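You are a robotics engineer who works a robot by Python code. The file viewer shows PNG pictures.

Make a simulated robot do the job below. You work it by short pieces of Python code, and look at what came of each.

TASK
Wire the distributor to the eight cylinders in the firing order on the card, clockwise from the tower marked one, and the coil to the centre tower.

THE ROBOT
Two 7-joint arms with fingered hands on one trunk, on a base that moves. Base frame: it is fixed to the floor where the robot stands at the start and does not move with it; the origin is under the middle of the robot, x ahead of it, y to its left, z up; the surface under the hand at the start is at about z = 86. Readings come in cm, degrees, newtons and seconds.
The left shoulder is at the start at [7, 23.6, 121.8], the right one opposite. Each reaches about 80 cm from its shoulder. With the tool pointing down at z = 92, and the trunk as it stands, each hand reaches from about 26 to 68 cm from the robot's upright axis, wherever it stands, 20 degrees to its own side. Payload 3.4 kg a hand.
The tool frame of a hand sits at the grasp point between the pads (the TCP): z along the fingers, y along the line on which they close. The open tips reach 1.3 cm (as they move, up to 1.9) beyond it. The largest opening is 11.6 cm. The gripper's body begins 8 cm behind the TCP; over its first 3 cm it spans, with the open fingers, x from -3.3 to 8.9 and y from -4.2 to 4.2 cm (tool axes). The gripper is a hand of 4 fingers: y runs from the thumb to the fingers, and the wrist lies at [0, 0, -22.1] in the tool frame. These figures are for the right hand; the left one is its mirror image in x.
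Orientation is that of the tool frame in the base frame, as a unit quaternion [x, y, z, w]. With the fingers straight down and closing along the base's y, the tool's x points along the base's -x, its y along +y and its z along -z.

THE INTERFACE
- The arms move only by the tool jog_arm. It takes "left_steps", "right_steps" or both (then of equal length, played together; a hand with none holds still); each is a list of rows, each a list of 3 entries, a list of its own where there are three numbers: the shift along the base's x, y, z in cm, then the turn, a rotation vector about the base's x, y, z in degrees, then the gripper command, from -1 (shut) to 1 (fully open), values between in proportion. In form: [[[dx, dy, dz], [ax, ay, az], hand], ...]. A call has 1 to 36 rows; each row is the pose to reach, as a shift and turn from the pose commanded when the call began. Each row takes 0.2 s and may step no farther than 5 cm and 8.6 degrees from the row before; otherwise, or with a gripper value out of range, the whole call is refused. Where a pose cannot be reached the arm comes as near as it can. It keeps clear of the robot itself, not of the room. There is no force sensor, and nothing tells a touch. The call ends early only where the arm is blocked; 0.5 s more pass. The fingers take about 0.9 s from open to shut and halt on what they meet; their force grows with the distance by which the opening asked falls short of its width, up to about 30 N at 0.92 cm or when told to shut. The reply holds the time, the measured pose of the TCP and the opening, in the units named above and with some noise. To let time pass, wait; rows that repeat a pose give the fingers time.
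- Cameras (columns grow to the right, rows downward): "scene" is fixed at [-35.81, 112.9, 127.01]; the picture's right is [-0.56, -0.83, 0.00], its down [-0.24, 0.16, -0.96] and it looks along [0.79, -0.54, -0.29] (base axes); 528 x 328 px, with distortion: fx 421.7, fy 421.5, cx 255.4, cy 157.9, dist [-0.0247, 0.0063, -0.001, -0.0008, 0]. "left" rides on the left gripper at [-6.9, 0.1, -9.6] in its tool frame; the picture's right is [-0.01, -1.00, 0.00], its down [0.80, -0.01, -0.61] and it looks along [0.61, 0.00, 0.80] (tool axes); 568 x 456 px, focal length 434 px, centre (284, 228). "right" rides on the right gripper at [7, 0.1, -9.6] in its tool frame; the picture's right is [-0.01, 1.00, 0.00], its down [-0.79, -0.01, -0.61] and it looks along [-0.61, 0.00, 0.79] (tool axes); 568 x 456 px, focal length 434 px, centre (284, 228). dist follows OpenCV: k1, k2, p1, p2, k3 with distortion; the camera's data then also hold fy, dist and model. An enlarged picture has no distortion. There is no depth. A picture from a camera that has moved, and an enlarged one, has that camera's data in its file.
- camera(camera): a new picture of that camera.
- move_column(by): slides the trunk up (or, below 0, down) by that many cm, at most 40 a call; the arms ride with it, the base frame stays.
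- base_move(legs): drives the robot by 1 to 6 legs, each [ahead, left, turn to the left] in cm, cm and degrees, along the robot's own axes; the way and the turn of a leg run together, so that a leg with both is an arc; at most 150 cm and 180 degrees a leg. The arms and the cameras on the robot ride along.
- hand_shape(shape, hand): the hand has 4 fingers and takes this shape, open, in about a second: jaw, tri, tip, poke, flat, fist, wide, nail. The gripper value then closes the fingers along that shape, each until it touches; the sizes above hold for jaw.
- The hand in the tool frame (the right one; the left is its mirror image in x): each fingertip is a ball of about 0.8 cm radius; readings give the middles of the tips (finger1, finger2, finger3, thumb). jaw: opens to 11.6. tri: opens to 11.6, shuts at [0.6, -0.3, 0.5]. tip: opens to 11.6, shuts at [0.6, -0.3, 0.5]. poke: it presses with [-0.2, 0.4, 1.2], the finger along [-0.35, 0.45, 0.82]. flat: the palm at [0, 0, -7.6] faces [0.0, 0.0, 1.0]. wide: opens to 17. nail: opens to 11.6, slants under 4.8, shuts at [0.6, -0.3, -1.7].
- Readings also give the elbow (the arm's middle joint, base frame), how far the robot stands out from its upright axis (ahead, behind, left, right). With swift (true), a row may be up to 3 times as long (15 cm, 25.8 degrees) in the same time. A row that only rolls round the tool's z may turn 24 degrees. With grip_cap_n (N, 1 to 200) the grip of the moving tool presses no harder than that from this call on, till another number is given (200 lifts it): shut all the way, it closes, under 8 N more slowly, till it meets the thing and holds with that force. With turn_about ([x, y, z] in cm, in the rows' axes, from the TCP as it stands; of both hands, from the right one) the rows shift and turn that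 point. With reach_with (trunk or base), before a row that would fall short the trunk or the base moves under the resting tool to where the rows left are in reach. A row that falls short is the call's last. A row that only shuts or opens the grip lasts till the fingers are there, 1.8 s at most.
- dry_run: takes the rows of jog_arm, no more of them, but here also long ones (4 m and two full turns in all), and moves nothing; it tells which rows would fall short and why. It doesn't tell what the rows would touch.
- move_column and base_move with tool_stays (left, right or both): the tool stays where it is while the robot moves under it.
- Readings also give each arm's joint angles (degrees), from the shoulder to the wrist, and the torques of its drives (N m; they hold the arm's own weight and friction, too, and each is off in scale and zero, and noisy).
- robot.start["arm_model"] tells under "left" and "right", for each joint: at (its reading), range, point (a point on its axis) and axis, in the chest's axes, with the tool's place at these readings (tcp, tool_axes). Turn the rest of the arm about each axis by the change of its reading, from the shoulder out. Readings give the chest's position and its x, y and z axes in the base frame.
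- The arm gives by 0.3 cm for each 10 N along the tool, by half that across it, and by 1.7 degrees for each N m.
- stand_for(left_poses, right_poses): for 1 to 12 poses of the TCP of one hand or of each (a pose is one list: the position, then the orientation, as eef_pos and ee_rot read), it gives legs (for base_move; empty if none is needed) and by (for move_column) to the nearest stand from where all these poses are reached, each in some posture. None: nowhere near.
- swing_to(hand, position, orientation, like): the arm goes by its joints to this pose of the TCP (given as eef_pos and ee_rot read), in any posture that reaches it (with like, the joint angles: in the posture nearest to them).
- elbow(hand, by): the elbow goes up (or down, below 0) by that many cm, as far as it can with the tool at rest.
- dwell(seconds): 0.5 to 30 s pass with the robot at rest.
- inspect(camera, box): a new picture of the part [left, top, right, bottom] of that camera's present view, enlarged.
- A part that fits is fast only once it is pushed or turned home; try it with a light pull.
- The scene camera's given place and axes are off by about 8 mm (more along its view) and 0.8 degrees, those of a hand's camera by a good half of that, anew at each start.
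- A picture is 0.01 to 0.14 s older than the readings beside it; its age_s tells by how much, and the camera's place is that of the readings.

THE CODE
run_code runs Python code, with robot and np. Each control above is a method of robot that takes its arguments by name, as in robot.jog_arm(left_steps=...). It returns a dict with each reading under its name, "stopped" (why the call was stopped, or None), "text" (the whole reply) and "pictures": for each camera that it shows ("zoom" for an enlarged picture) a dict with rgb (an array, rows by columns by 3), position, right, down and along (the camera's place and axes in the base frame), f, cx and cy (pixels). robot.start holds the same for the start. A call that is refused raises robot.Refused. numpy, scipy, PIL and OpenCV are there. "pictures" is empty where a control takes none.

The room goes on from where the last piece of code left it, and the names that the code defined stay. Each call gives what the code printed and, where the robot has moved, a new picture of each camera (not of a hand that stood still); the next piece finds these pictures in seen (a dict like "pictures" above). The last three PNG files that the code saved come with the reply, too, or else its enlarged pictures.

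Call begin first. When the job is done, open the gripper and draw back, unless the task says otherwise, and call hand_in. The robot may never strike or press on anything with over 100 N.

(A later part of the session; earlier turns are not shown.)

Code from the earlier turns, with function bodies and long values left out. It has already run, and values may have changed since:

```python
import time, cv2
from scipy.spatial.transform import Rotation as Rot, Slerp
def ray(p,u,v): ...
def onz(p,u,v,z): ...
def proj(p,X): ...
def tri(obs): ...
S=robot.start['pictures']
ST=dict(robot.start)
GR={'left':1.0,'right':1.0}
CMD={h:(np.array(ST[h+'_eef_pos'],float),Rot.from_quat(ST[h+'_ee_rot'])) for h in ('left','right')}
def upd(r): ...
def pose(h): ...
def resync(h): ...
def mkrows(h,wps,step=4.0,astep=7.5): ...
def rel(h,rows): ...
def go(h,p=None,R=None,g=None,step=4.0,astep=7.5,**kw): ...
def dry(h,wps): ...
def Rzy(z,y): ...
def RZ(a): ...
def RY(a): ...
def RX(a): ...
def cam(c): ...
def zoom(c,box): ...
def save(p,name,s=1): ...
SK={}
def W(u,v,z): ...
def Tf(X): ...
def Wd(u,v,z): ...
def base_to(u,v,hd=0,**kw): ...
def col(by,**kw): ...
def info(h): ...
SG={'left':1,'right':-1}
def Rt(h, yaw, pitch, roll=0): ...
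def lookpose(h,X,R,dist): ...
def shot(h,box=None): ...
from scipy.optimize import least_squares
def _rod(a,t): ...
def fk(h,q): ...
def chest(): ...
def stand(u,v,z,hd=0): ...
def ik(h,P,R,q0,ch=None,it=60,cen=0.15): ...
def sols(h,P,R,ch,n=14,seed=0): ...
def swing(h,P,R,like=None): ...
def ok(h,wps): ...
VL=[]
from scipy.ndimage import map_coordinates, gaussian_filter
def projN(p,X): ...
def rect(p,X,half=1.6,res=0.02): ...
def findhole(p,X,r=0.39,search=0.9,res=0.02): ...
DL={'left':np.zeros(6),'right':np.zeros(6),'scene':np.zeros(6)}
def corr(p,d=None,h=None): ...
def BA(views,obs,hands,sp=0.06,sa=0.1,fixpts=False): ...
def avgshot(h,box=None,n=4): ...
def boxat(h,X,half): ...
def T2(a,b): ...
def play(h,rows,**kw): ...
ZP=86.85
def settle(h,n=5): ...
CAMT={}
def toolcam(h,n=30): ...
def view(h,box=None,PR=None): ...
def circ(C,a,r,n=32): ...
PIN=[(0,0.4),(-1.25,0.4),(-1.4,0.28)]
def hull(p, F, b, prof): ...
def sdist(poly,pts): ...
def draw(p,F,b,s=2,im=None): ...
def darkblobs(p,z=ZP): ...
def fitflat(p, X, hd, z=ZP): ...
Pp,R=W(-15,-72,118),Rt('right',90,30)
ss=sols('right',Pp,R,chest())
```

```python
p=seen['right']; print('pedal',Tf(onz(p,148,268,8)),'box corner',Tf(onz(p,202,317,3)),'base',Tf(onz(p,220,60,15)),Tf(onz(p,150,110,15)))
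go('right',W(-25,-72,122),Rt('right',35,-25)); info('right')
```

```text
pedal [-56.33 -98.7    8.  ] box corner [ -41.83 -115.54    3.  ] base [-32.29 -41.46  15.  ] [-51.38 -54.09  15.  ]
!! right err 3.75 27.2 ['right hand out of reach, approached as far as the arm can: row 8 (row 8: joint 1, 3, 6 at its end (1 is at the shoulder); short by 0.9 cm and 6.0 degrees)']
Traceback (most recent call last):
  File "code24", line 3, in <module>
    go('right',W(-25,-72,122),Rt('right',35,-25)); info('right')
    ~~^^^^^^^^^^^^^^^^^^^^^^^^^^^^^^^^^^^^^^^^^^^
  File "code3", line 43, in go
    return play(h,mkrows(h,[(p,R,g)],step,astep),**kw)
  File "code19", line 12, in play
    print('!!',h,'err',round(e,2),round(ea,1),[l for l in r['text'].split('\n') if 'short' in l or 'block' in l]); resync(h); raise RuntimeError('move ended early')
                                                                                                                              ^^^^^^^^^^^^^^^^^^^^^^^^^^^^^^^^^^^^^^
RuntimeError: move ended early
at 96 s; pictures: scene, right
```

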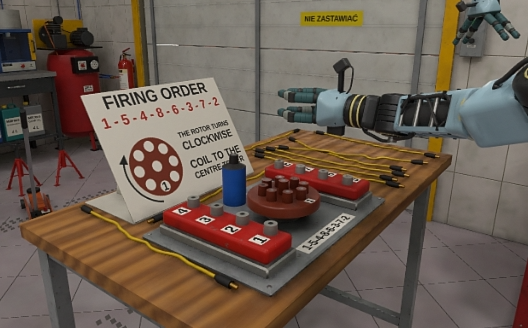

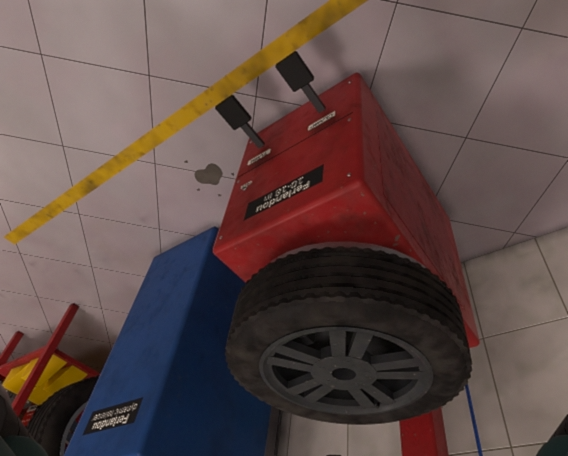

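```python
def dryrows(h,rows):
    t=robot.dry_run(**{h+'_steps':rel(h,rows[:36])})['text']; return t.startswith('every'),t.split('\n')[0]
def path(h,wps,step=4.0,astep=7.5,check=True,**kw):
    rows=mkrows(h,wps,step,astep); r=None
    while rows:
        ch,rows=rows[:36],rows[36:]
        if check:
            o,t=dryrows(h,ch)
            if not o: raise RuntimeError('dry: '+t[:330])
        r=play(h,ch,**kw)
    return r
def go(h,p=None,R=None,g=None,step=4.0,astep=7.5,check=True,**kw):
    if p is None and R is None: check=False
    if p is None:p=CMD[h][0]
    if R is None:R=CMD[h][1]
    return path(h,[(p,R,g)],step,astep,check,**kw)
def ok(h,wps,step=4.0,astep=7.5):
    rows=mkrows(h,wps,step,astep); assert len(rows)<=36,len(rows)
    return dryrows(h,rows)
swing('right',W(-15,-72,122),Rt('right',90,30),like=[32,88,-21,94,120,-97,9])
base_to(-55,-42)
info('left')
for q,m,pts in sols('left',W(-8.5,-35,103),Rt('left',0,0),chest()): print(q.round(0),round(m),Tf(pts[3]))
for q,m,pts in sols('left',W(-8.5,-35,87.4),Rt('left',0,0),chest()): print(q.round(0),round(m),Tf(pts[3]))
for q,m,pts in sols('left',W(14,0,103),Rt('left',0,90),chest()): print(q.round(0),round(m),Tf(pts[3]))
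```

```text
base [-54.72 -41.52] 0.1
left tcp [  0.19 -10.17 112.33] x [-0. -0. -1.] z [ 1. -0. -0.] open 1.38 J [-4.9, 70.9, -24.1, 124.2, 134.2, 42.3, 17.4] elb [-46.21   7.42 119.97] chest z 130.22
[  91.   27. -100.   95.  -90.   80.  -22.] 35 [-22.27  -8.26 130.17]
[ 82.  28. -89.  95.  83. -88. 158.] 14 [-22.61  -8.02 126.72]
[  69.   22.  -99.   81. -108.   71.  -26.] 44 [-23.42 -10.67 120.28]
[ 32.  10. -46.  81.  30. -97. 133.] 18 [-31.75 -15.32 108.2 ]
[ 25.  45. -34.  66.  69.  16.  74.] 64 [-37.04  -0.01 112.71]
[  38.   53.  -61.   66.  -88.  -27. -111.] 61 [-35.34   2.12 116.62]
[ 22.   9.  24.  66.  90. -25.  -2.] 32 [-35.57 -12.89 106.26]
at 102 s; pictures: scene, right, left
```

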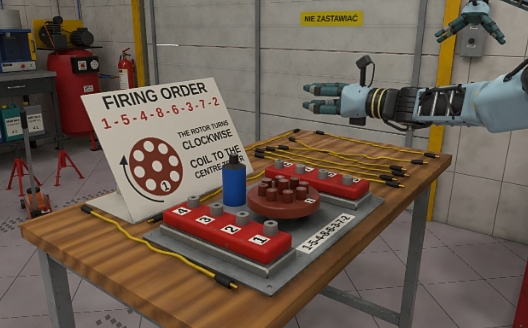

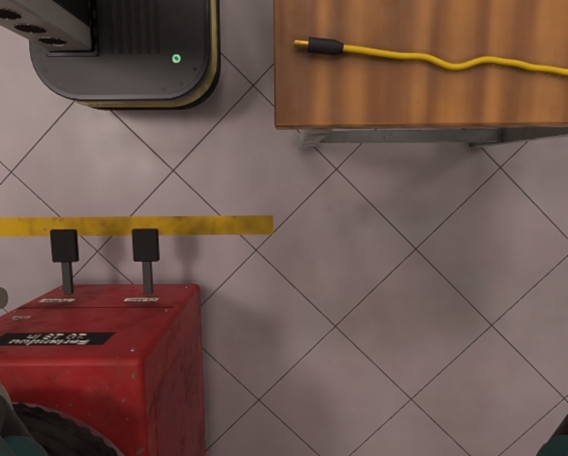

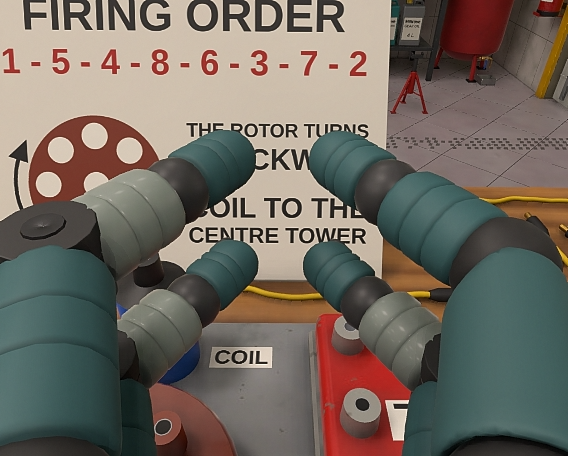

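```python
swing('left',W(-8.5,-35,104),Rt('left',0,0),like=[91,27,-100,95,-90,80,-22]); info('left')
upd(robot.hand_shape(shape='wide',hand='left')); GR['left']=1
go('left',W(-8.5,-35,104),Rt('left',0,-30)); t1=view('left')
go('left',W(-12,-22,104),Rt('left',20,-30)); t2=view('left')
save(np.hstack([t1['rgb'],t2['rgb']]),'t.png',1.3)
go('left',W(-8.5,-35,100),Rt('left',0,0)); info('left')
```

```text
left tcp [ -8.58 -35.1  104.05] x [-1. -0. -0.] z [ 0.  0. -1.] open 1.39 J [92.1, 27.8, -99.4, 97.0, -89.2, 81.4, -20.7] elb [-22.29  -7.88 130.65] chest z 130.12
left tcp [ -8.56 -35.01 100.07] x [-1. -0.  0.] z [-0. -0. -1.] open 16.87 J [87.5, 26.9, -101.0, 95.2, -93.3, 77.9, -21.0] elb [-22.24  -8.18 128.65] chest z 130.3
at 112 s; pictures: scene, left, t.png
```

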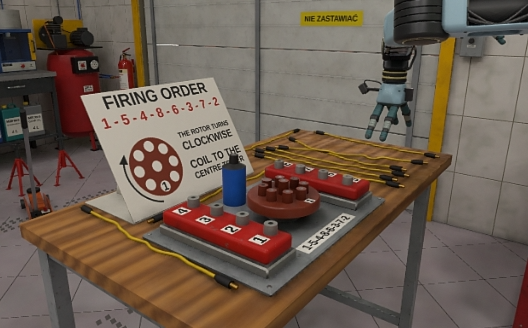

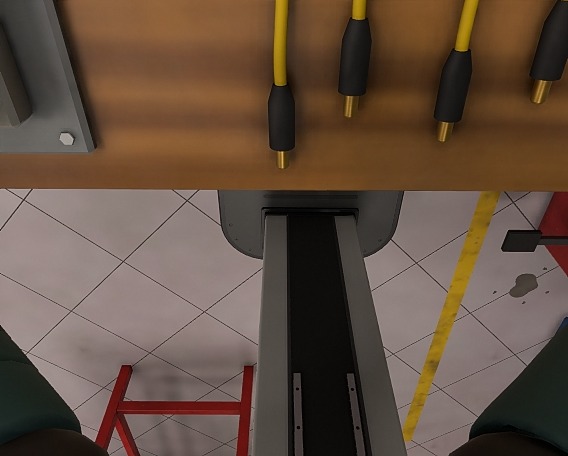

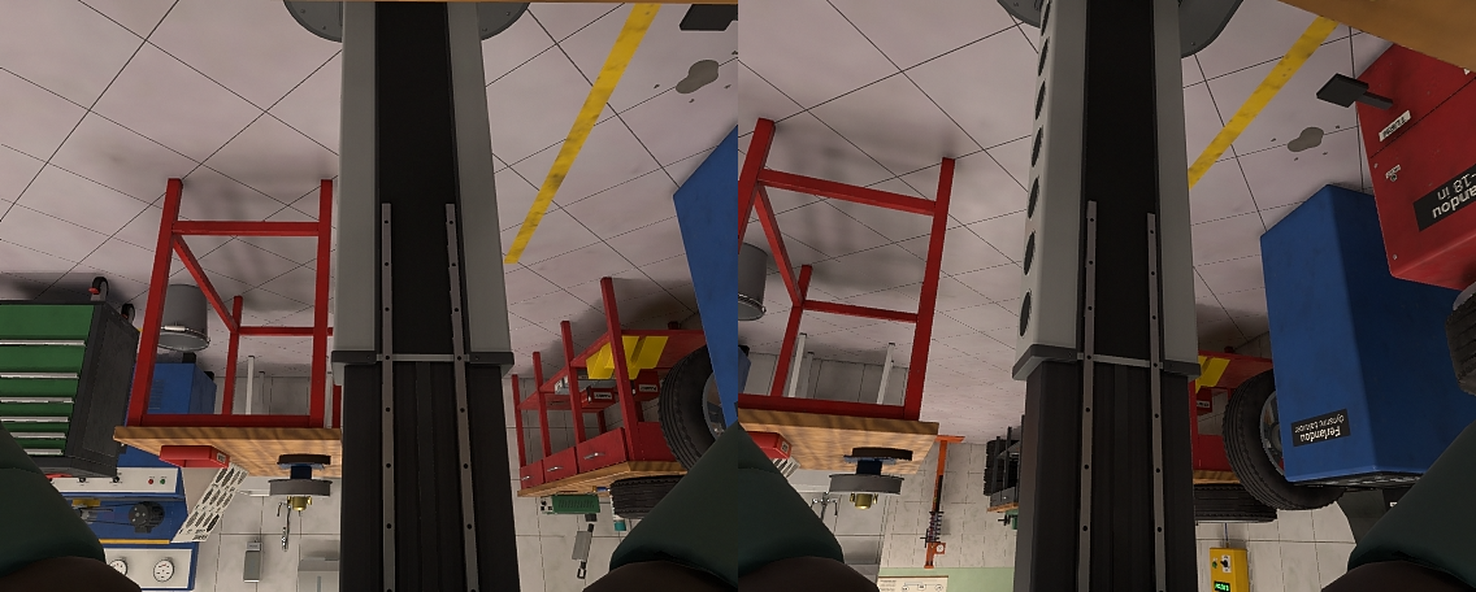

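```python
print('rail',Tf(tri([(t1,387/1.3,204/1.3),(t2,353/1.3,202/1.3)])[0]))
def gv(w): return 2*w/11.6-1
def vbox(h,X,half):
    p=view(h); uv=proj(p,X); H,Wd_=p['rgb'].shape[:2]; hh=half*H/Wd_
    l=int(np.clip(uv[0]-half,0,Wd_-2*half)); t=int(np.clip(uv[1]-hh,0,H-2*hh))
    return view(h,[l,t,int(l+2*half),int(t+2*hh)])
z=vbox('left',W(-11,-35,ZP),90); F,b,hd=fitflat(z,W(-11,-35,ZP),0)
upd(robot.hand_shape(shape='jaw',hand='left')); GR['left']=1
SGRIP=2.05
Pg=F+b*(SGRIP+1.9); Rg=Rt('left',hd,0)
go('left',[Pg[0],Pg[1],93],Rg,g=gv(2.6))
go('left',[Pg[0],Pg[1],88.3],Rg,step=2)
info('left'); print(ST['left_fingertips'])
z=view('left'); save(draw(z,F,b),'f.png')
r=robot.inspect(camera='scene',box=[350,140,440,196])
```

```text
rail [-60.1  -37.29  69.46]
plug [-12.44 -34.98  86.85] hd 1.3 rms 0.46 off -1.9
left tcp [ -8.55 -34.86  88.3 ] x [-1.   -0.02  0.  ] z [-0. -0. -1.] open 2.51 J [75.7, 21.9, -106.7, 83.7, -101.6, 66.9, -22.7] elb [-22.23 -10.62 122.92] chest z 130.23
[[-1.92, 2.1, 0.47], [1.87, 2.03, 0.47], [1.93, -2.09, 0.53], [-1.89, -2.2, 0.49]]
at 115 s; pictures: scene, left, f.png
```

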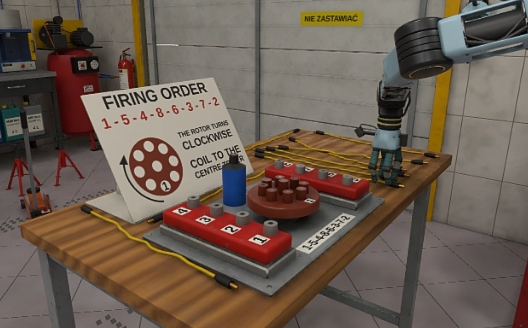

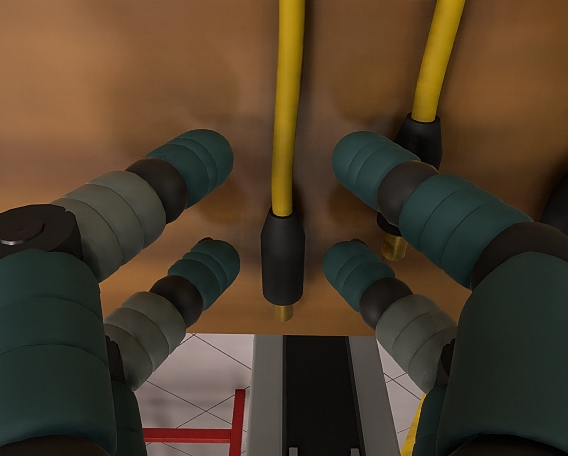

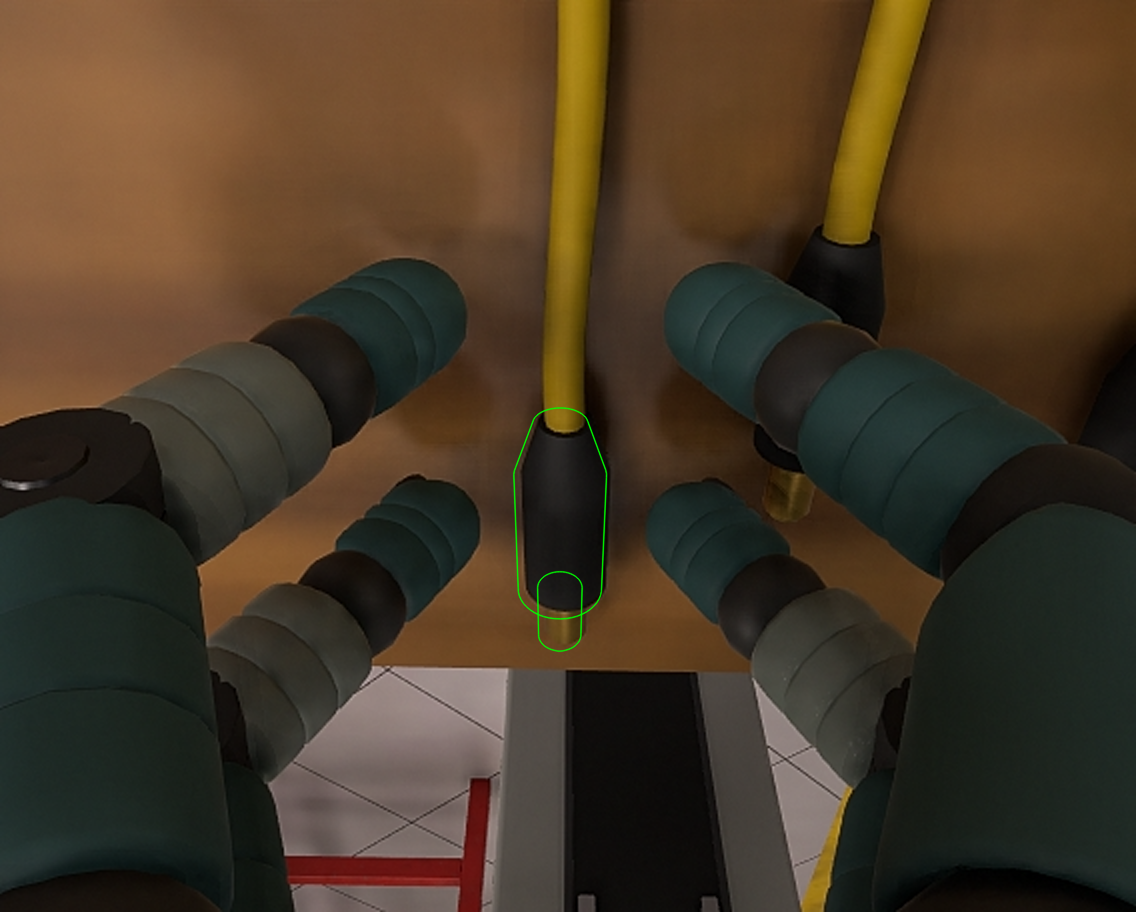

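```python
BODY=[(0,0.735),(2.6,0.735),(3.6,0.43)]
go('left',[Pg[0],Pg[1],87.47],Rg,step=0.5); info('left'); print(ST['left_fingertips'],ST['left_joint torques'])
a=view('left')
go('left',g=-1,grip_cap_n=25); info('left'); print(ST['left_fingertips'],ST['left_joint torques'])
b1=view('left')
go('left',[Pg[0],Pg[1],92],step=1); info('left'); print(ST['left_fingertips'])
c=view('left')
save(np.hstack([x['rgb'][100:380,170:400] for x in (a,b1,c)]),'f.png',2.2)
save(zoom('scene',[350,140,440,196]),'s.png',1.5)
```

```text
left tcp [ -8.56 -34.83  87.64] x [-1.   -0.02  0.  ] z [-0. -0. -1.] open 2.51 J [74.8, 21.5, -107.1, 82.7, -102.1, 66.1, -22.8] elb [-22.52 -10.76 122.53] chest z 130.23
[[-1.92, 2.1, 0.47], [1.87, 2.03, 0.47], [1.93, -2.09, 0.53], [-1.89, -2.2, 0.49]] [12.38, -0.77, 5.26, 0.79, -0.09, -0.11, 0.12]
left tcp [ -8.53 -34.86  87.66] x [-1.   -0.02  0.  ] z [-0.  0. -1.] open 0.18 J [74.8, 21.4, -107.1, 82.6, -102.1, 66.1, -22.9] elb [-22.52 -10.76 122.53] chest z 130.23
[[-1.96, 0.77, 0.58], [1.94, 1.1, 0.4], [1.86, -1.19, 0.51], [-1.91, -1.01, 0.72]] [11.57, -0.92, 5.42, 0.81, 0.05, -0.18, -0.03]
left tcp [ -8.55 -34.89  92.01] x [-1.   -0.02  0.  ] z [-0. -0. -1.] open 0.2 J [79.3, 24.2, -104.8, 88.6, -99.8, 70.6, -21.4] elb [-22.5   -9.72 124.78] chest z 130.23
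[[-1.96, 0.77, 0.58], [1.94, 1.1, 0.4], [1.86, -1.19, 0.51], [-1.91, -1.01, 0.72]]
at 119 s; pictures: scene, left, f.png, s.png
```

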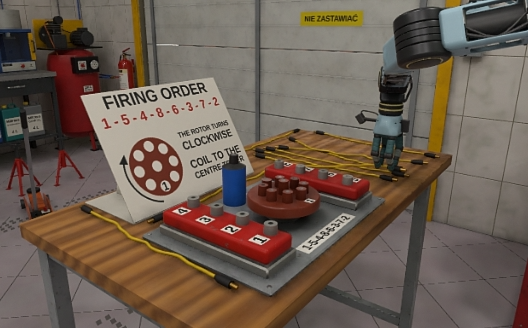

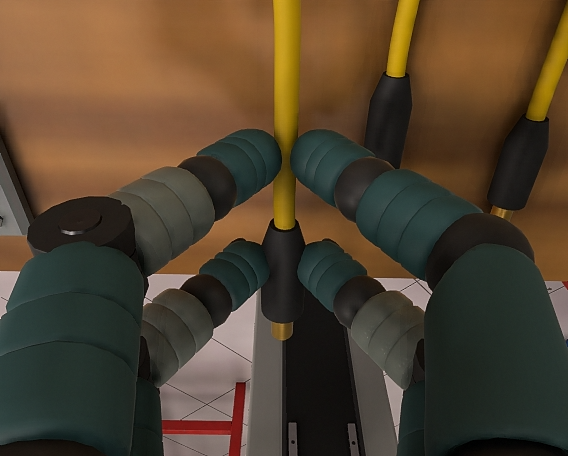

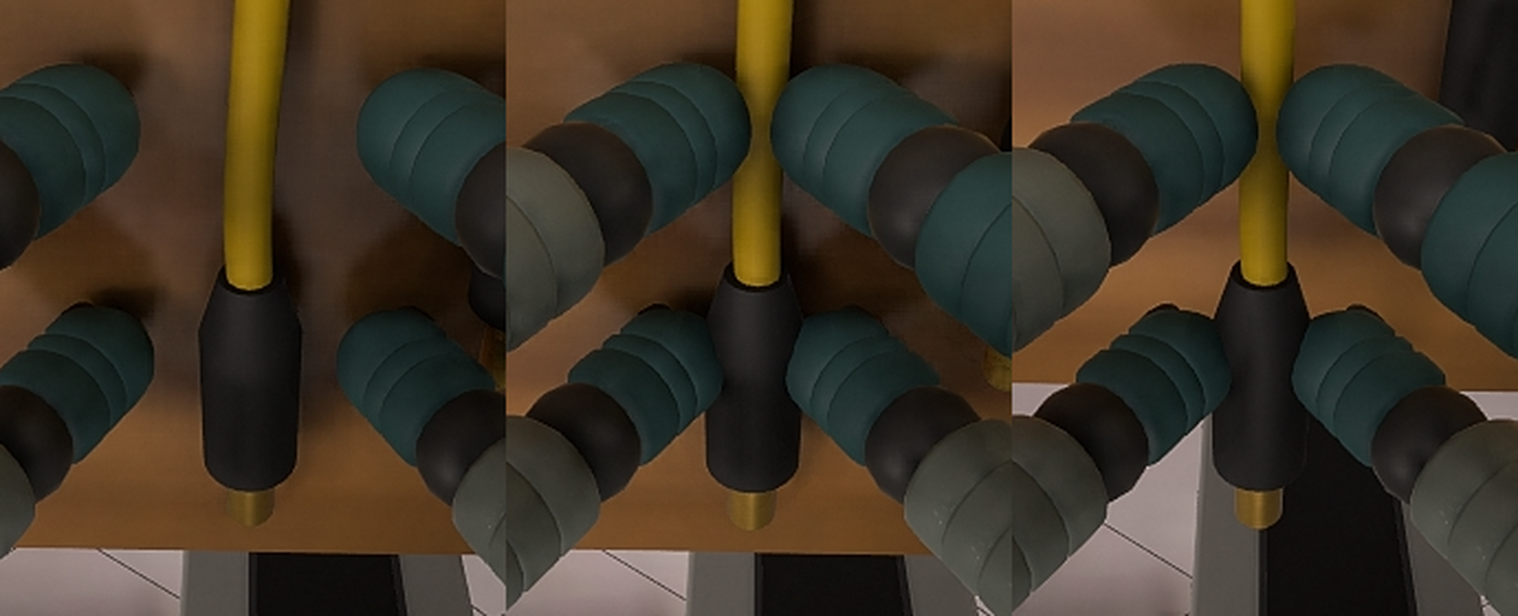

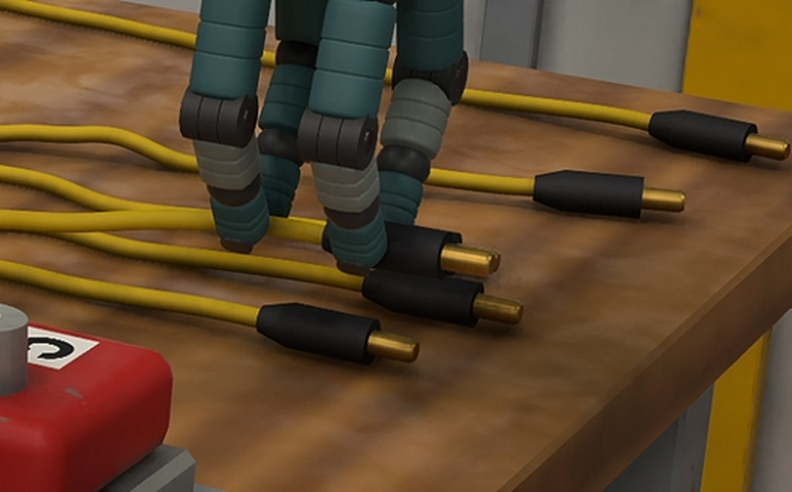

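```python
def szoom(box):
    p=dict(zoom('scene',box)); p['hand']='scene'; return p
zs=[szoom([245,165,333,220]),szoom([180,185,285,250]),szoom([270,150,365,209]),szoom([200,135,288,190])]
for z in zs: print(z['f'],z['cx'],z['cy'],z['position'],z['along'],z.get('dist'))
ims=[]
for z in zs:
    im=z['rgb'].copy()
    for k in SK: cv2.circle(im,tuple(int(round(x)) for x in proj(z,SK[k])),2,(0,255,0),-1)
    ims.append(cv2.resize(im,(528,328)))
save(np.vstack([np.hstack(ims[:2]),np.hstack(ims[2:])]),'s.png',1.4)
go('left',W(-5,-33,104),Rt('left',0,20),step=3)
info('left')
print(ok('left',[(W(2,-28,112),Rt('left',0,90))]))
```

```text
2509.1 63.6 -42.4 [-35.81 112.9  127.01] [ 0.79 -0.54 -0.29] None
2115.5 378.9 -135.6 [-35.81 112.9  127.01] [ 0.79 -0.54 -0.29] None
2335.8 -81.1 43.9 [-35.81 112.9  127.01] [ 0.79 -0.54 -0.29] None
2513.1 332.0 136.6 [-35.81 112.9  127.01] [ 0.79 -0.54 -0.29] None
left tcp [ -5.05 -33.08 104.07] x [-0.94  0.   -0.34] z [ 0.34  0.   -0.94] open 0.2 J [92.3, 34.2, -102.1, 108.7, -111.8, 74.6, -10.9] elb [-23.58  -4.9  130.75] chest z 130.23
(False, 'left hand would fall short: row 8, 9, 10 (row 8: joint 3, 5 at its end (1 is at the shoulder); short by 1.1 cm and 7.0 degrees; another posture of the arm reaches the last pose; with reach_with the robot looks for a place from which the rows are in reach)')
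at 120 s; pictures: scene, left, s.png
```

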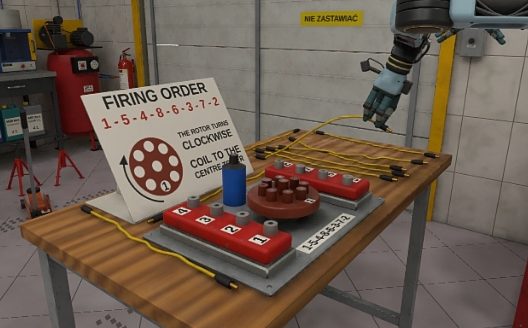

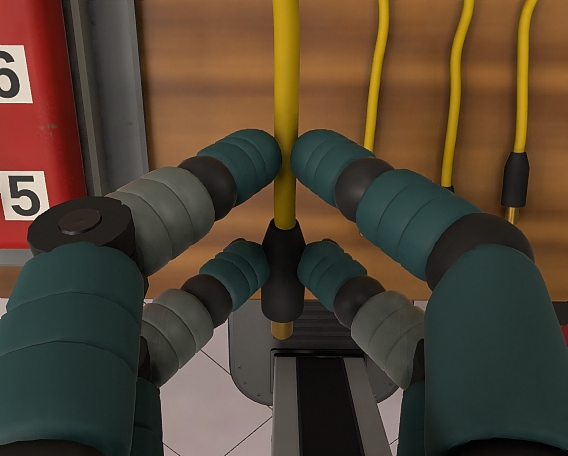

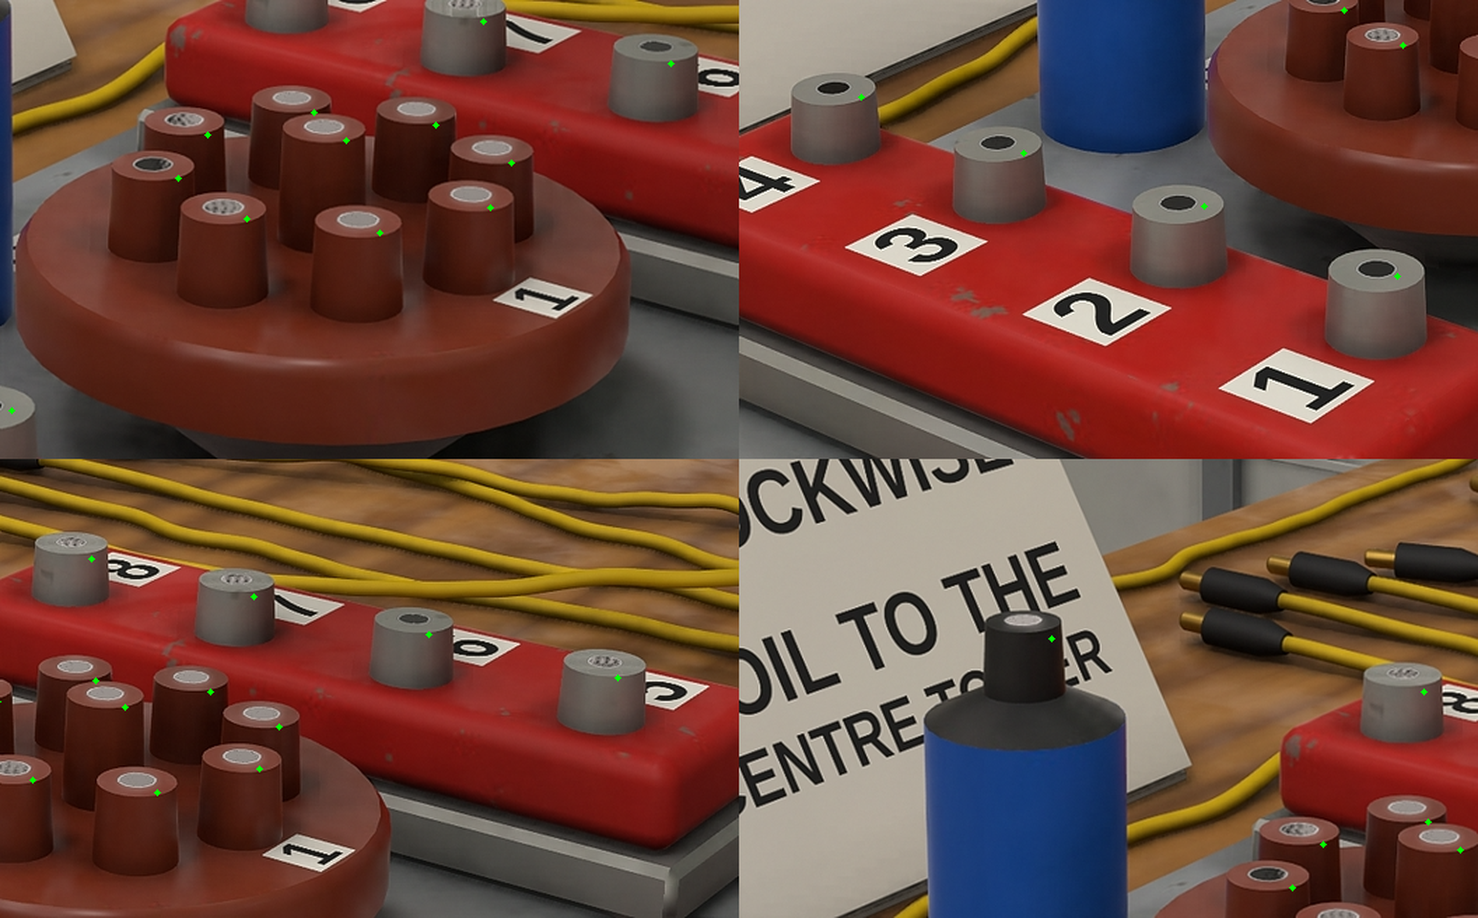

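```python
picks=[dict(C=(323,127),N=(184,120),NE=(291,97),E=(416,109),SE=(492,148),S=(469,194),SW=(358,219),W=(223,207),NW=(152,163),c6=(655,47)),
dict(c4=(833,88),c3=(997,143),c2=(1179,203),c1=(1376,269),W=(1382,35)),dict(c8=(71,542),c7=(236,579),c6=(413,619),c5=(605,662)),dict(coil=(1023,620))]
SO=[]
for i,(z,pk) in enumerate(zip(zs,picks)):
    H,Wd_=z['rgb'].shape[:2]
    for k,(x,y) in pk.items():
        x=(x+0.5)/1.4-528*(i%2); y=(y+0.5)/1.4-328*(i//2); SO.append((z,k,np.array([x*Wd_/528-0.5,y*H/328-0.5])))
def rs(d): return np.r_[np.concatenate([proj(corr(z,d),SK[k])-uv for z,k,uv in SO]),d/1.0]
s=least_squares(rs,np.zeros(6),loss='soft_l1'); DL['scene']=s.x; print(s.x); print(s.fun[:-6].reshape(-1,2).round(1).T)
def sview(X,half=45):
    p=dict(S['scene']); p['hand']='scene'; uv=proj(corr(p),X); hh=half*328/528
    l=int(np.clip(uv[0]-half,0,528-2*half)); t=int(np.clip(uv[1]-hh,0,328-2*hh))
    return corr(szoom([l,t,int(l+2*half),int(t+2*hh)]))
for q,m,pts in sols('left',W(5,-22,114),Rt('left',0,90),chest()): print(q.round(0),round(m),Tf(pts[3]))
for wp in [[(W(3,-18,110),Rt('left',0,50)),(W(10,-5,110),Rt('left',0,90))],[(W(6,-12,112),Rt('left',0,30)),(W(10,0,110),Rt('left',0,90))]]: print(ok('left',wp))
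```

```text
[ 0.32 -0.23  1.4  -0.43  0.22  0.03]
[[ 0.3 -0.1  0.2 -0.2 -0.7  0.6 -0.3 -0.4  0.7 -0.5 -0.8 -0.3  0.4  0.1  0.1  0.6  0.1 -0.2 -0.3  0.6]
 [-0.8  0.1  0.1 -0.  -0.1 -0.3  0.4 -1.   1.  -0.8  0.   0.8 -2.4  1.7 -1.   0.2  0.4 -0.2  0.9  0.3]]
[ -0.   2.  -8. 117. -18. -28. 108.] 25 [-45.19 -17.46 102.94]
[ 18.  42. -39. 117. 144.  48. -14.] 20 [-39.12  -1.14 110.59]
[  82.   55. -113.  117.  -28.  -70. -155.] 17 [-30.05   2.46 126.83]
(False, 'left hand would fall short: row 7, 8, 9, 10, 11 (row 7: joint 5 at its end (1 is at the shoulder); short by 0.8 cm and 2.0 degrees; another posture of the arm reaches the last pose; with reach_with the robot looks for a place from which the rows are in reach)')
(True, 'every row is in reach')
at 121 s; pictures: scene
```

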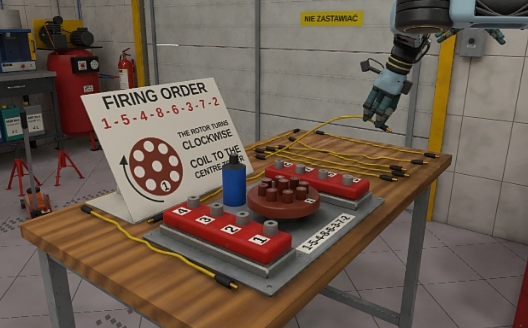

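```python
go('left',W(-2,-12,112),Rt('left',0,30),step=3); info('left')
a=sview(W(12,-20,100),110)
print(ok('left',[(W(8,0,110),Rt('left',0,90))]))
go('left',W(8,0,110),Rt('left',0,90),step=3,astep=5); info('left')
b=sview(W(12,-10,100),110)
save(np.hstack([a['rgb'],b['rgb']]),'s.png',1.4)
```

```text
left tcp [ -1.99 -12.07 111.89] x [-0.87  0.   -0.5 ] z [ 0.5   0.   -0.87] open 0.2 J [100.0, 72.9, -99.7, 117.3, -109.6, 67.7, -41.1] elb [-37.29   7.21 131.81] chest z 130.4
(True, 'every row is in reach')
left tcp [  7.91   0.01 110.04] x [ 0.  0. -1.] z [1. 0. 0.] open 0.1 J [0.2, 36.9, 3.9, 95.6, -147.6, 6.8, -85.3] elb [-44.53  -1.41 108.42] chest z 130.27
at 128 s; pictures: scene, left, s.png
```

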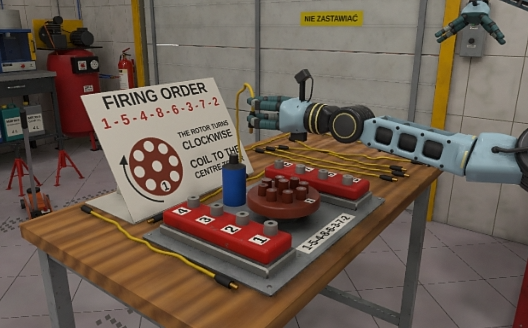

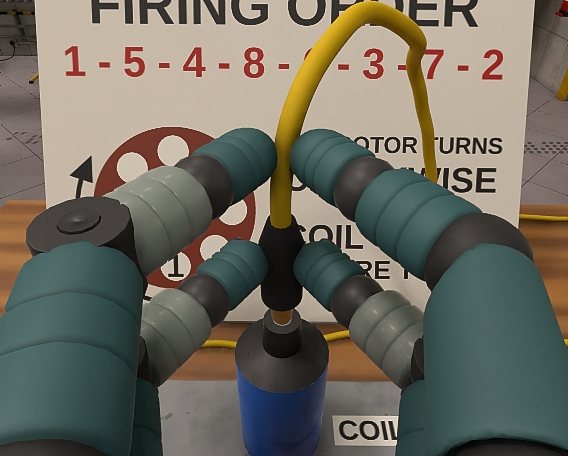

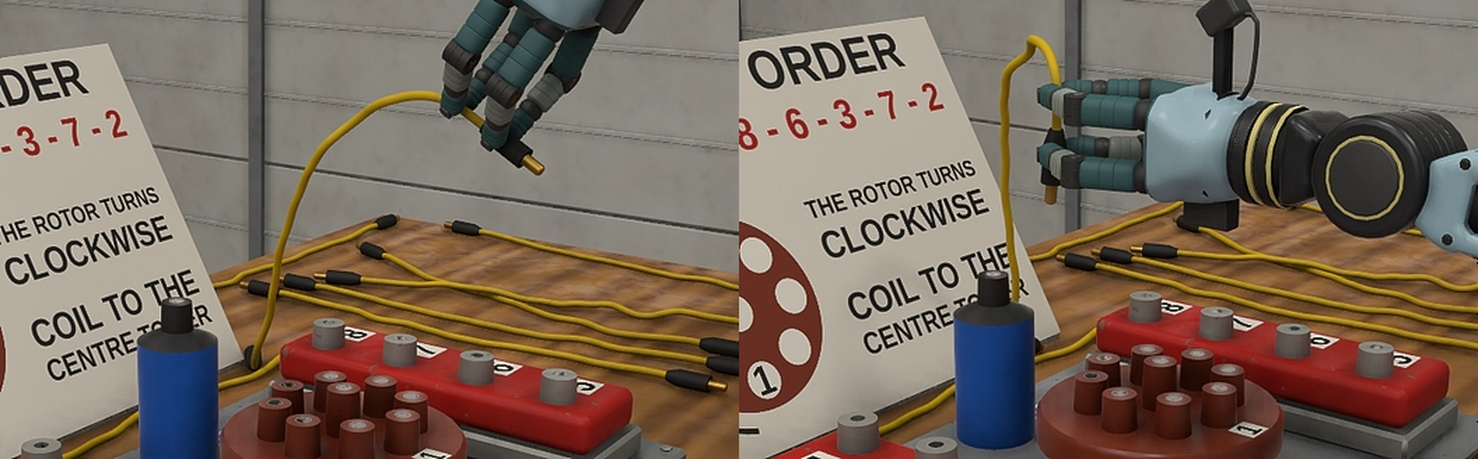

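```python
def frame(b):
    b=b/np.linalg.norm(b); e=np.cross(b,[0.31,0.87,0.38]); e/=np.linalg.norm(e); return np.column_stack([e,np.cross(b,e),b])
def contour(p,F,b,prof,ds=0.12):
    t=np.linspace(0,2*np.pi,48,endpoint=False); L=np.vstack([np.c_[r*np.cos(t),r*np.sin(t),0*t+s] for s,r in prof]); M=frame(b)
    uv=projN(p,F+L@M.T); idx=cv2.convexHull(uv.astype(np.float32),returnPoints=False)[:,0]; c=uv[idx].mean(0); out=[];nn=[]
    for i,j in zip(idx,np.roll(idx,-1)):
        d=uv[j]-uv[i]; n=np.array([d[1],-d[0]])/(np.linalg.norm(d)+1e-9)
        if n@(uv[i]-c)<0:n=-n
        k=max(1,int(np.linalg.norm(L[j]-L[i])/ds))
        for a in (np.arange(k)+0.5)/k: out.append(L[i]*(1-a)+L[j]*a); nn.append(n)
    return np.array(out),np.array(nn),uv[idx]
def fit3(views,F0,b0,sp=0.3,sa=4.0,srng=((-2,1.0),(2.9,3.5)),wins=(0.3,0.2,0.12,0.07,0.05),verbose=True):
    F,b=np.array(F0,float),np.array(b0,float); M0=frame(b); G0=F+2.05*b; x=np.zeros(5)
    def un(x):
        bb=M0@np.array([x[3],x[4],1]); bb/=np.linalg.norm(bb); return G0+x[:3]-2.05*bb,bb
    ims=[np.stack([gaussian_filter(p['rgb'][...,c].astype(np.float32)**0.7,0.8) for c in range(3)],-1) for p in views]
    for win in wins:
        F,b=un(x); data=[]
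        for p,im in zip(views,ims):
            pxcm=p['f']/((F-p['position'])@p['along']); Lb,nb,hb=contour(p,F,b,BODY); Lp,npn,hp=contour(p,F,b,PIN,0.06)
            ub=projN(p,F+Lb@frame(b).T); up=projN(p,F+Lp@frame(b).T)
            kb=np.any([(Lb[:,2]>=a-1e-6)&(Lb[:,2]<=c) for a,c in srng],0); kp=sdist(hb,up)>0.08*pxcm
            if (p['position']-F)@b<0: kb&=sdist(hp,ub)>1
            L=np.vstack([Lb[kb],Lp[kp]]); n=np.vstack([nb[kb],npn[kp]]); uv=np.vstack([ub[kb],up[kp]])
            w=max(2.0,win*pxcm); ts=np.arange(-w-1,w+1.01,0.25); Q=uv[:,None]+ts[None,:,None]*n[:,None]
            prof=np.stack([map_coordinates(im[...,c],[Q[...,1],Q[...,0]],order=1,mode='nearest') for c in range(3)],-1)
            dd=prof[:,8:]-prof[:,:-8]; lum=dd.mean(2); ch=np.linalg.norm(dd-lum[...,None],axis=2)
            g=np.sqrt(lum**2+9*ch**2); tt=ts[4:-4]; gw=g*np.exp(-0.5*(tt/w)**2); i=gw.argmax(1); gm=g[np.arange(len(i)),i]
            k=(gm>1.2)&(i>0)&(i<len(tt)-1)
            data.append((p,L[k],n[k],(uv+tt[i][:,None]*n)[k],np.clip(gm[k]/5,0.2,1),pxcm))
        def res(x):
            F,b=un(x); M=frame(b)
            return np.concatenate([((projN(p,F+L@M.T)-q)*n).sum(1)*w/pxcm/0.03 for p,L,n,q,w,pxcm in data]+[x[:3]/sp,x[3:]/np.radians(sa)])
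        s=least_squares(res,x,loss='cauchy',f_scale=1.0,x_scale=[1,1,1,.3,.3]); x=s.x
    F,b=un(x)
    if verbose: print('fit n',[len(d[1]) for d in data],'med cm',round(float(np.median(np.abs(s.fun)))*0.03,3))
    return F,b
def crop(p,F,b,size=420,cm=7.0,ov=True,extra=()):
    c=proj(p,F+0.8*b); pxcm=p['f']/((F-p['position'])@p['along']); s=size/(cm*pxcm)
    q=dict(p); q['f']=p['f']*s; q['fy']=p.get('fy',p['f'])*s; q['cx']=(p['cx']-c[0])*s+size/2; q['cy']=(p['cy']-c[1])*s+size/2
    q['rgb']=cv2.warpAffine(p['rgb'],np.array([[s,0,size/2-c[0]*s],[0,s,size/2-c[1]*s]]),(size,size),flags=cv2.INTER_CUBIC)
    im=(255*(q['rgb']/255.)**0.75).astype(np.uint8)
    if ov: im=draw(q,F,b,1,im)
    for X in extra:
        cv2.polylines(im,[(projN(q,circ(X,np.array([0,0,1.]),0.43))*16).astype(np.int32)],True,(0,255,255),1,cv2.LINE_AA,4)
    return im
HELD={}
def nominal(h): HELD[h]=(np.array([SG[h]*(1.9+2.05),0,0.68]),np.array([-SG[h],0,0.]))
def held(h):
    P,R=CMD[h]; return P+R.apply(HELD[h][0]),R.apply(HELD[h][1])
def measure(h,name='m.png',extra=(),use_scene=True,**kw):
    F,b=held(h); vs=[vbox(h,F+0.8*b,95)]+([sview(F+0.8*b,44)] if use_scene else [])
    F,b=fit3(vs,F,b,**kw); P,R=CMD[h]; HELD[h]=(R.inv().apply(F-P),R.inv().apply(b))
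    print(h,'in hand F',HELD[h][0],'b',HELD[h][1].round(3),'tip',Tf(F-1.4*b))
    save(np.hstack([crop(v,F,b,extra=extra) for v in vs]+[crop(v,F,b,ov=False) for v in vs]),name); return vs
nominal('left'); vs=measure('left')
```

```text
fit n [45, 38] med cm 0.014
left in hand F [ 3.96 -0.14  1.07] b [-1.    0.03 -0.  ] tip [  9.08  -0.18 104.64]
at 129 s; pictures: m.png
```

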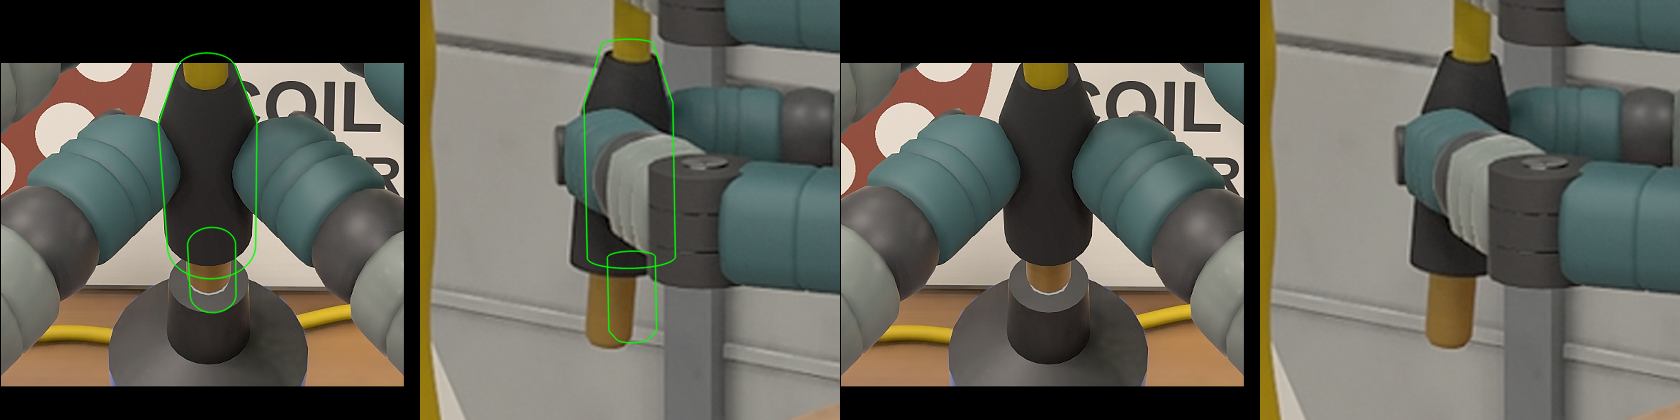

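```python
def maps(p):
    im=cv2.GaussianBlur(p['rgb'].astype(np.float32),(0,0),1.2); r,g,b=im[...,0],im[...,1],im[...,2]
    sig=lambda x:1/(1+np.exp(-np.clip(x,-30,30)))
    mx=im.max(2); mn=im.min(2)
    dark=sig((62-mx)/6)*sig((11-(mx-mn))/2.5)
    hue=60*(g-b)/(np.maximum(r-b,1)); sat=(r-b)/(r+1)
    brass=sig((hue-24)/3)*sig((sat-0.42)/0.05)*(r>=g-3)
    return dark,brass
def score(views,mps,F,b):
    tot=0
    for p,(dk,br) in zip(views,mps):
        n=np.cross(b,F-p['position']); n/=np.linalg.norm(n); vd=(F-p['position']); vd/=np.linalg.norm(vd); m=-b+(b@vd)*vd; sn=np.linalg.norm(m); m/=sn; cs=abs(b@vd)
        def sm(M,P):
            uv=projN(p,np.array(P)); return map_coordinates(M,[uv[:,1],uv[:,0]],order=1,mode='nearest').mean()
        s0=-(0.74*cs/sn+0.12) if b@vd<0 else -0.15
        ss=np.linspace(s0,-1.2,4); tip=F-1.4*b+m*0.28*cs; rim=F+m*0.735*cs
        tot+=2*(sm(br,[F+s*b+k*n for s in ss for k in(-.3,.3)])-sm(br,[F+s*b+k*n for s in ss for k in(-.5,.5)]))
        tot+=sm(br,[tip-0.1*m+k*n for k in(-.1,.1)])-sm(br,[tip+0.1*m+k*n for k in(-.1,.1)])
        ss=[0.1,0.4,0.7]
        tot+=sm(dk,[F+s*b+k*n for s in ss for k in(-.63,.63)])-sm(dk,[F+s*b+k*n for s in ss for k in(-.85,.85)])
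        tot+=sm(dk,[F+s*b+k*n*(0.735-0.305*(s-2.6)-.1) for s in(2.9,3.2,3.45) for k in(-1,1)])-sm(dk,[F+s*b+k*n*(0.735-0.305*(s-2.6)+.1) for s in(2.9,3.2,3.45) for k in(-1,1)])
        if b@vd<0: tot+=0.5*(sm(dk,[rim-0.1*m])-sm(dk,[rim+0.1*m]))
    return tot
def coarse(views,F0,b0,sp=0.35,sa=5,n=160,it=7,seed=0):
    mps=[maps(p) for p in views]; rs=np.random.RandomState(seed); M0=frame(b0); G0=F0+2.05*b0
    def un(x):
        bb=M0@np.array([x[3],x[4],1]); bb/=np.linalg.norm(bb); return G0+x[:3]-2.05*bb,bb
    mu=np.zeros(5); C=np.diag(np.array([sp]*3+[np.radians(sa)]*2)**2); best=(-9,None)
    for k in range(it):
        X=rs.multivariate_normal(mu,C,n*(3 if k==0 else 1)); sc=np.array([score(views,mps,*un(x)) for x in X]); o=np.argsort(-sc)[:14]
        if sc[o[0]]>best[0]: best=(sc[o[0]],X[o[0]])
        mu=X[o].mean(0); C=np.cov(X[o].T)*1.3+np.diag([1e-4]*3+[1e-5]*2)
    return un(best[1])+(best[0],)
def measure(h,name='m.png',extra=(),use_scene=True,sp=0.3,sa=4):
    F,b=held(h); vs=[vbox(h,F+1.2*b,120)]+([sview(F+0.8*b,44)] if use_scene else [])
    F,b,sc=coarse(vs,F,b,sp,sa); F,b=fit3(vs,F,b,wins=(0.1,0.07,0.05)); P,R=CMD[h]; HELD[h]=(R.inv().apply(F-P),R.inv().apply(b))
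    print(h,'score',round(sc,1),'in hand F',HELD[h][0],'b',[round(float(x),3) for x in HELD[h][1]],'tip',Tf(F-1.4*b))
    save(np.hstack([crop(v,F,b,extra=extra) for v in vs]+[crop(v,F,b,ov=False) for v in vs]),name); return vs
t=time.time(); vs=measure('left'); print(time.time()-t)
```

```text
fit n [58, 98] med cm 0.009
left score 9.1 in hand F [ 4.1  -0.08  1.41] b [-0.992, 0.026, -0.124] tip [  9.58  -0.12 104.51]
4.071094274520874
at 129 s; pictures: m.png
```

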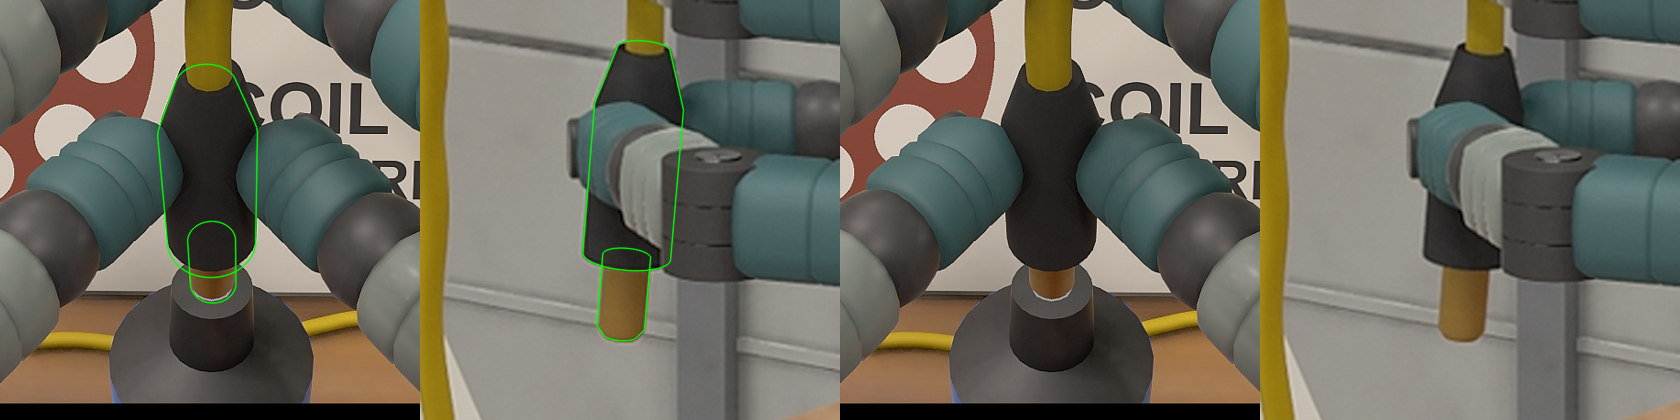

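```python
info('left')
path('left',[(W(6,-3,119),Rt('left',0,85)),(W(4,-6,127),Rt('left',0,83)),(W(-3,-14,128),Rt('left',0,83))],step=1.5,astep=4)
info('left'); upd(robot.dwell(seconds=2))
save(sview(W(3,-18,112),110),'s.png',1.6)
```

```text
left tcp [  7.91   0.01 110.04] x [ 0.  0. -1.] z [1. 0. 0.] open 0.1 J [0.2, 36.9, 3.9, 95.6, -147.6, 6.8, -85.3] elb [-44.53  -1.41 108.42] chest z 130.27
Traceback (most recent call last):
  File "code34", line 3, in <module>
    path('left',[(W(6,-3,119),Rt('left',0,85)),(W(4,-6,127),Rt('left',0,83)),(W(-3,-14,128),Rt('left',0,83))],step=1.5,astep=4)
    ~~~~^^^^^^^^^^^^^^^^^^^^^^^^^^^^^^^^^^^^^^^^^^^^^^^^^^^^^^^^^^^^^^^^^^^^^^^^^^^^^^^^^^^^^^^^^^^^^^^^^^^^^^^^^^^^^^^^^^^^^^^
  File "code25", line 10, in path
    if not o: raise RuntimeError('dry: '+t[:330])
              ^^^^^^^^^^^^^^^^^^^^^^^^^^^^^^^^^^^
RuntimeError: dry: left hand would fall short: row 21 (row 21: joint 4, 5 at its end (1 is at the shoulder); short by 0.5 cm and 1.0 degrees; the last pose is in reach with the trunk moved by -5.0 cm; with reach_with the robot looks for a place from which the rows are in reach)
at 129 s; pictures: scene
```

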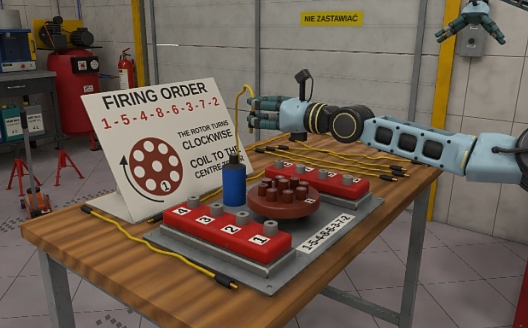

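```python
path('left',[(W(7,-3,119),Rt('left',0,85)),(W(6,-6,127),Rt('left',0,83))],step=1.5,astep=4)
info('left'); upd(robot.dwell(seconds=2))
save(sview(W(8,-12,112),110),'s.png',1.6)
for st in [(-42,-35,124,30),(-44,-32,126,25)]:
  ch=stand(*st); print(st)
  for h,name,Pq,Rq in [('left','hang',W(4,-8,127),Rt('left',0,83)),('left','N',W(3.5,0,99),Rt('left',0,83)),('right','grab',W(12,-12,102),Rt('right',90,90)),('right','c6',W(-0.4,-16,98),Rt('right',90,90))]:
    for q,m,pts in sols(h,Pq,Rq,ch,n=10)[:3]: print('  ',name,q.round(0),round(m),Tf(pts[3]))
```

```text
left tcp [  6.01  -5.98 127.09] x [-0.12 -0.   -0.99] z [ 0.99 -0.   -0.12] open 0.09 J [16.3, 34.6, 9.1, 120.3, -153.3, 53.9, -77.2] elb [-39.    -2.14 109.72] chest z 130.24
(-42, -35, 124, 30)
   hang [ 40.  10. -30. 128.  14. -72. 111.] 16 [-32.91   1.36 104.82]
   hang [ 140.   36. -127.  128.   15.  -44. -152.] 16 [-40.58   9.13 140.89]
   hang [  79.   43.  -68.  128. -158.   58.  -24.] 6 [-37.36  13.87 121.  ]
   N [  5.  25. -28. 108.  15. -17. 100.] 36 [-48.86   0.32  99.18]
   N [  1.  16. -20. 108.  33. -21.  73.] 36 [-48.41  -4.06  97.55]
   N [ 49.  50. -83. 108. 135.  31.  18.] 29 [-44.45  12.76 111.29]
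   grab [ 67.  49. -97.  86.  38.  31. 123.] 49 [  0.99 -59.1  115.62]
   grab [ 16.  13.  -8.  86.  97. -53.  13.] 36 [-12.55 -51.99  99.13]
   grab [  77.   47. -112.   86. -127.  -35.  -65.] 35 [  2.02 -57.89 118.31]
   c6 [-10.  16. -10. 110.  97. -46.   9.] 34 [-22.48 -59.16  97.44]
   c6 [  54.   58.  -98.  110. -120.  -28.  -94.] 34 [ -1.84 -64.28 113.63]
   c6 [ 40.  58. -82. 110.  46.  23.  96.] 34 [ -3.76 -65.39 111.26]
(-44, -32, 126, 25)
   hang [ 34.   8. -30. 129.   6. -72. 111.] 15 [-32.98   1.61 104.96]
   hang [ 136.   35. -127.  129.   14.  -52. -152.] 15 [-37.46  12.03 141.91]
   hang [  87.   44.  -80.  129. -164.   62.  -12.] 0 [-35.45  16.64 125.56]
   N [ -0.  20. -24. 107.   7. -16. 101.] 37 [-48.91   0.71  99.98]
   N [ -3.  12. -18. 107.  26. -18.  75.] 35 [-48.71  -2.93  99.04]
   N [ 37.  48. -74. 107. 133.  34.  13.] 31 [-43.95  14.34 110.38]
   grab [  67.   41. -100.   75.   32.   38.  130.] 42 [ -2.54 -56.42 116.9 ]
   grab [ 22.  10.  -9.  75. 100. -59.   6.] 33 [-14.46 -49.29 102.02]
   grab [  78.   39. -117.   75. -131.  -43.  -59.] 30 [ -1.4  -54.96 119.79]
   c6 [ 46.  54. -89. 101.  35.  29. 108.] 43 [ -7.18 -63.64 113.27]
   c6 [  62.   53. -108.  101. -127.  -35.  -84.] 37 [ -4.78 -62.12 116.32]
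   c6 [ -6.  14. -10. 101. 100. -53.   4.] 37 [-25.08 -56.    99.15]
at 134 s; pictures: scene, left, s.png
```

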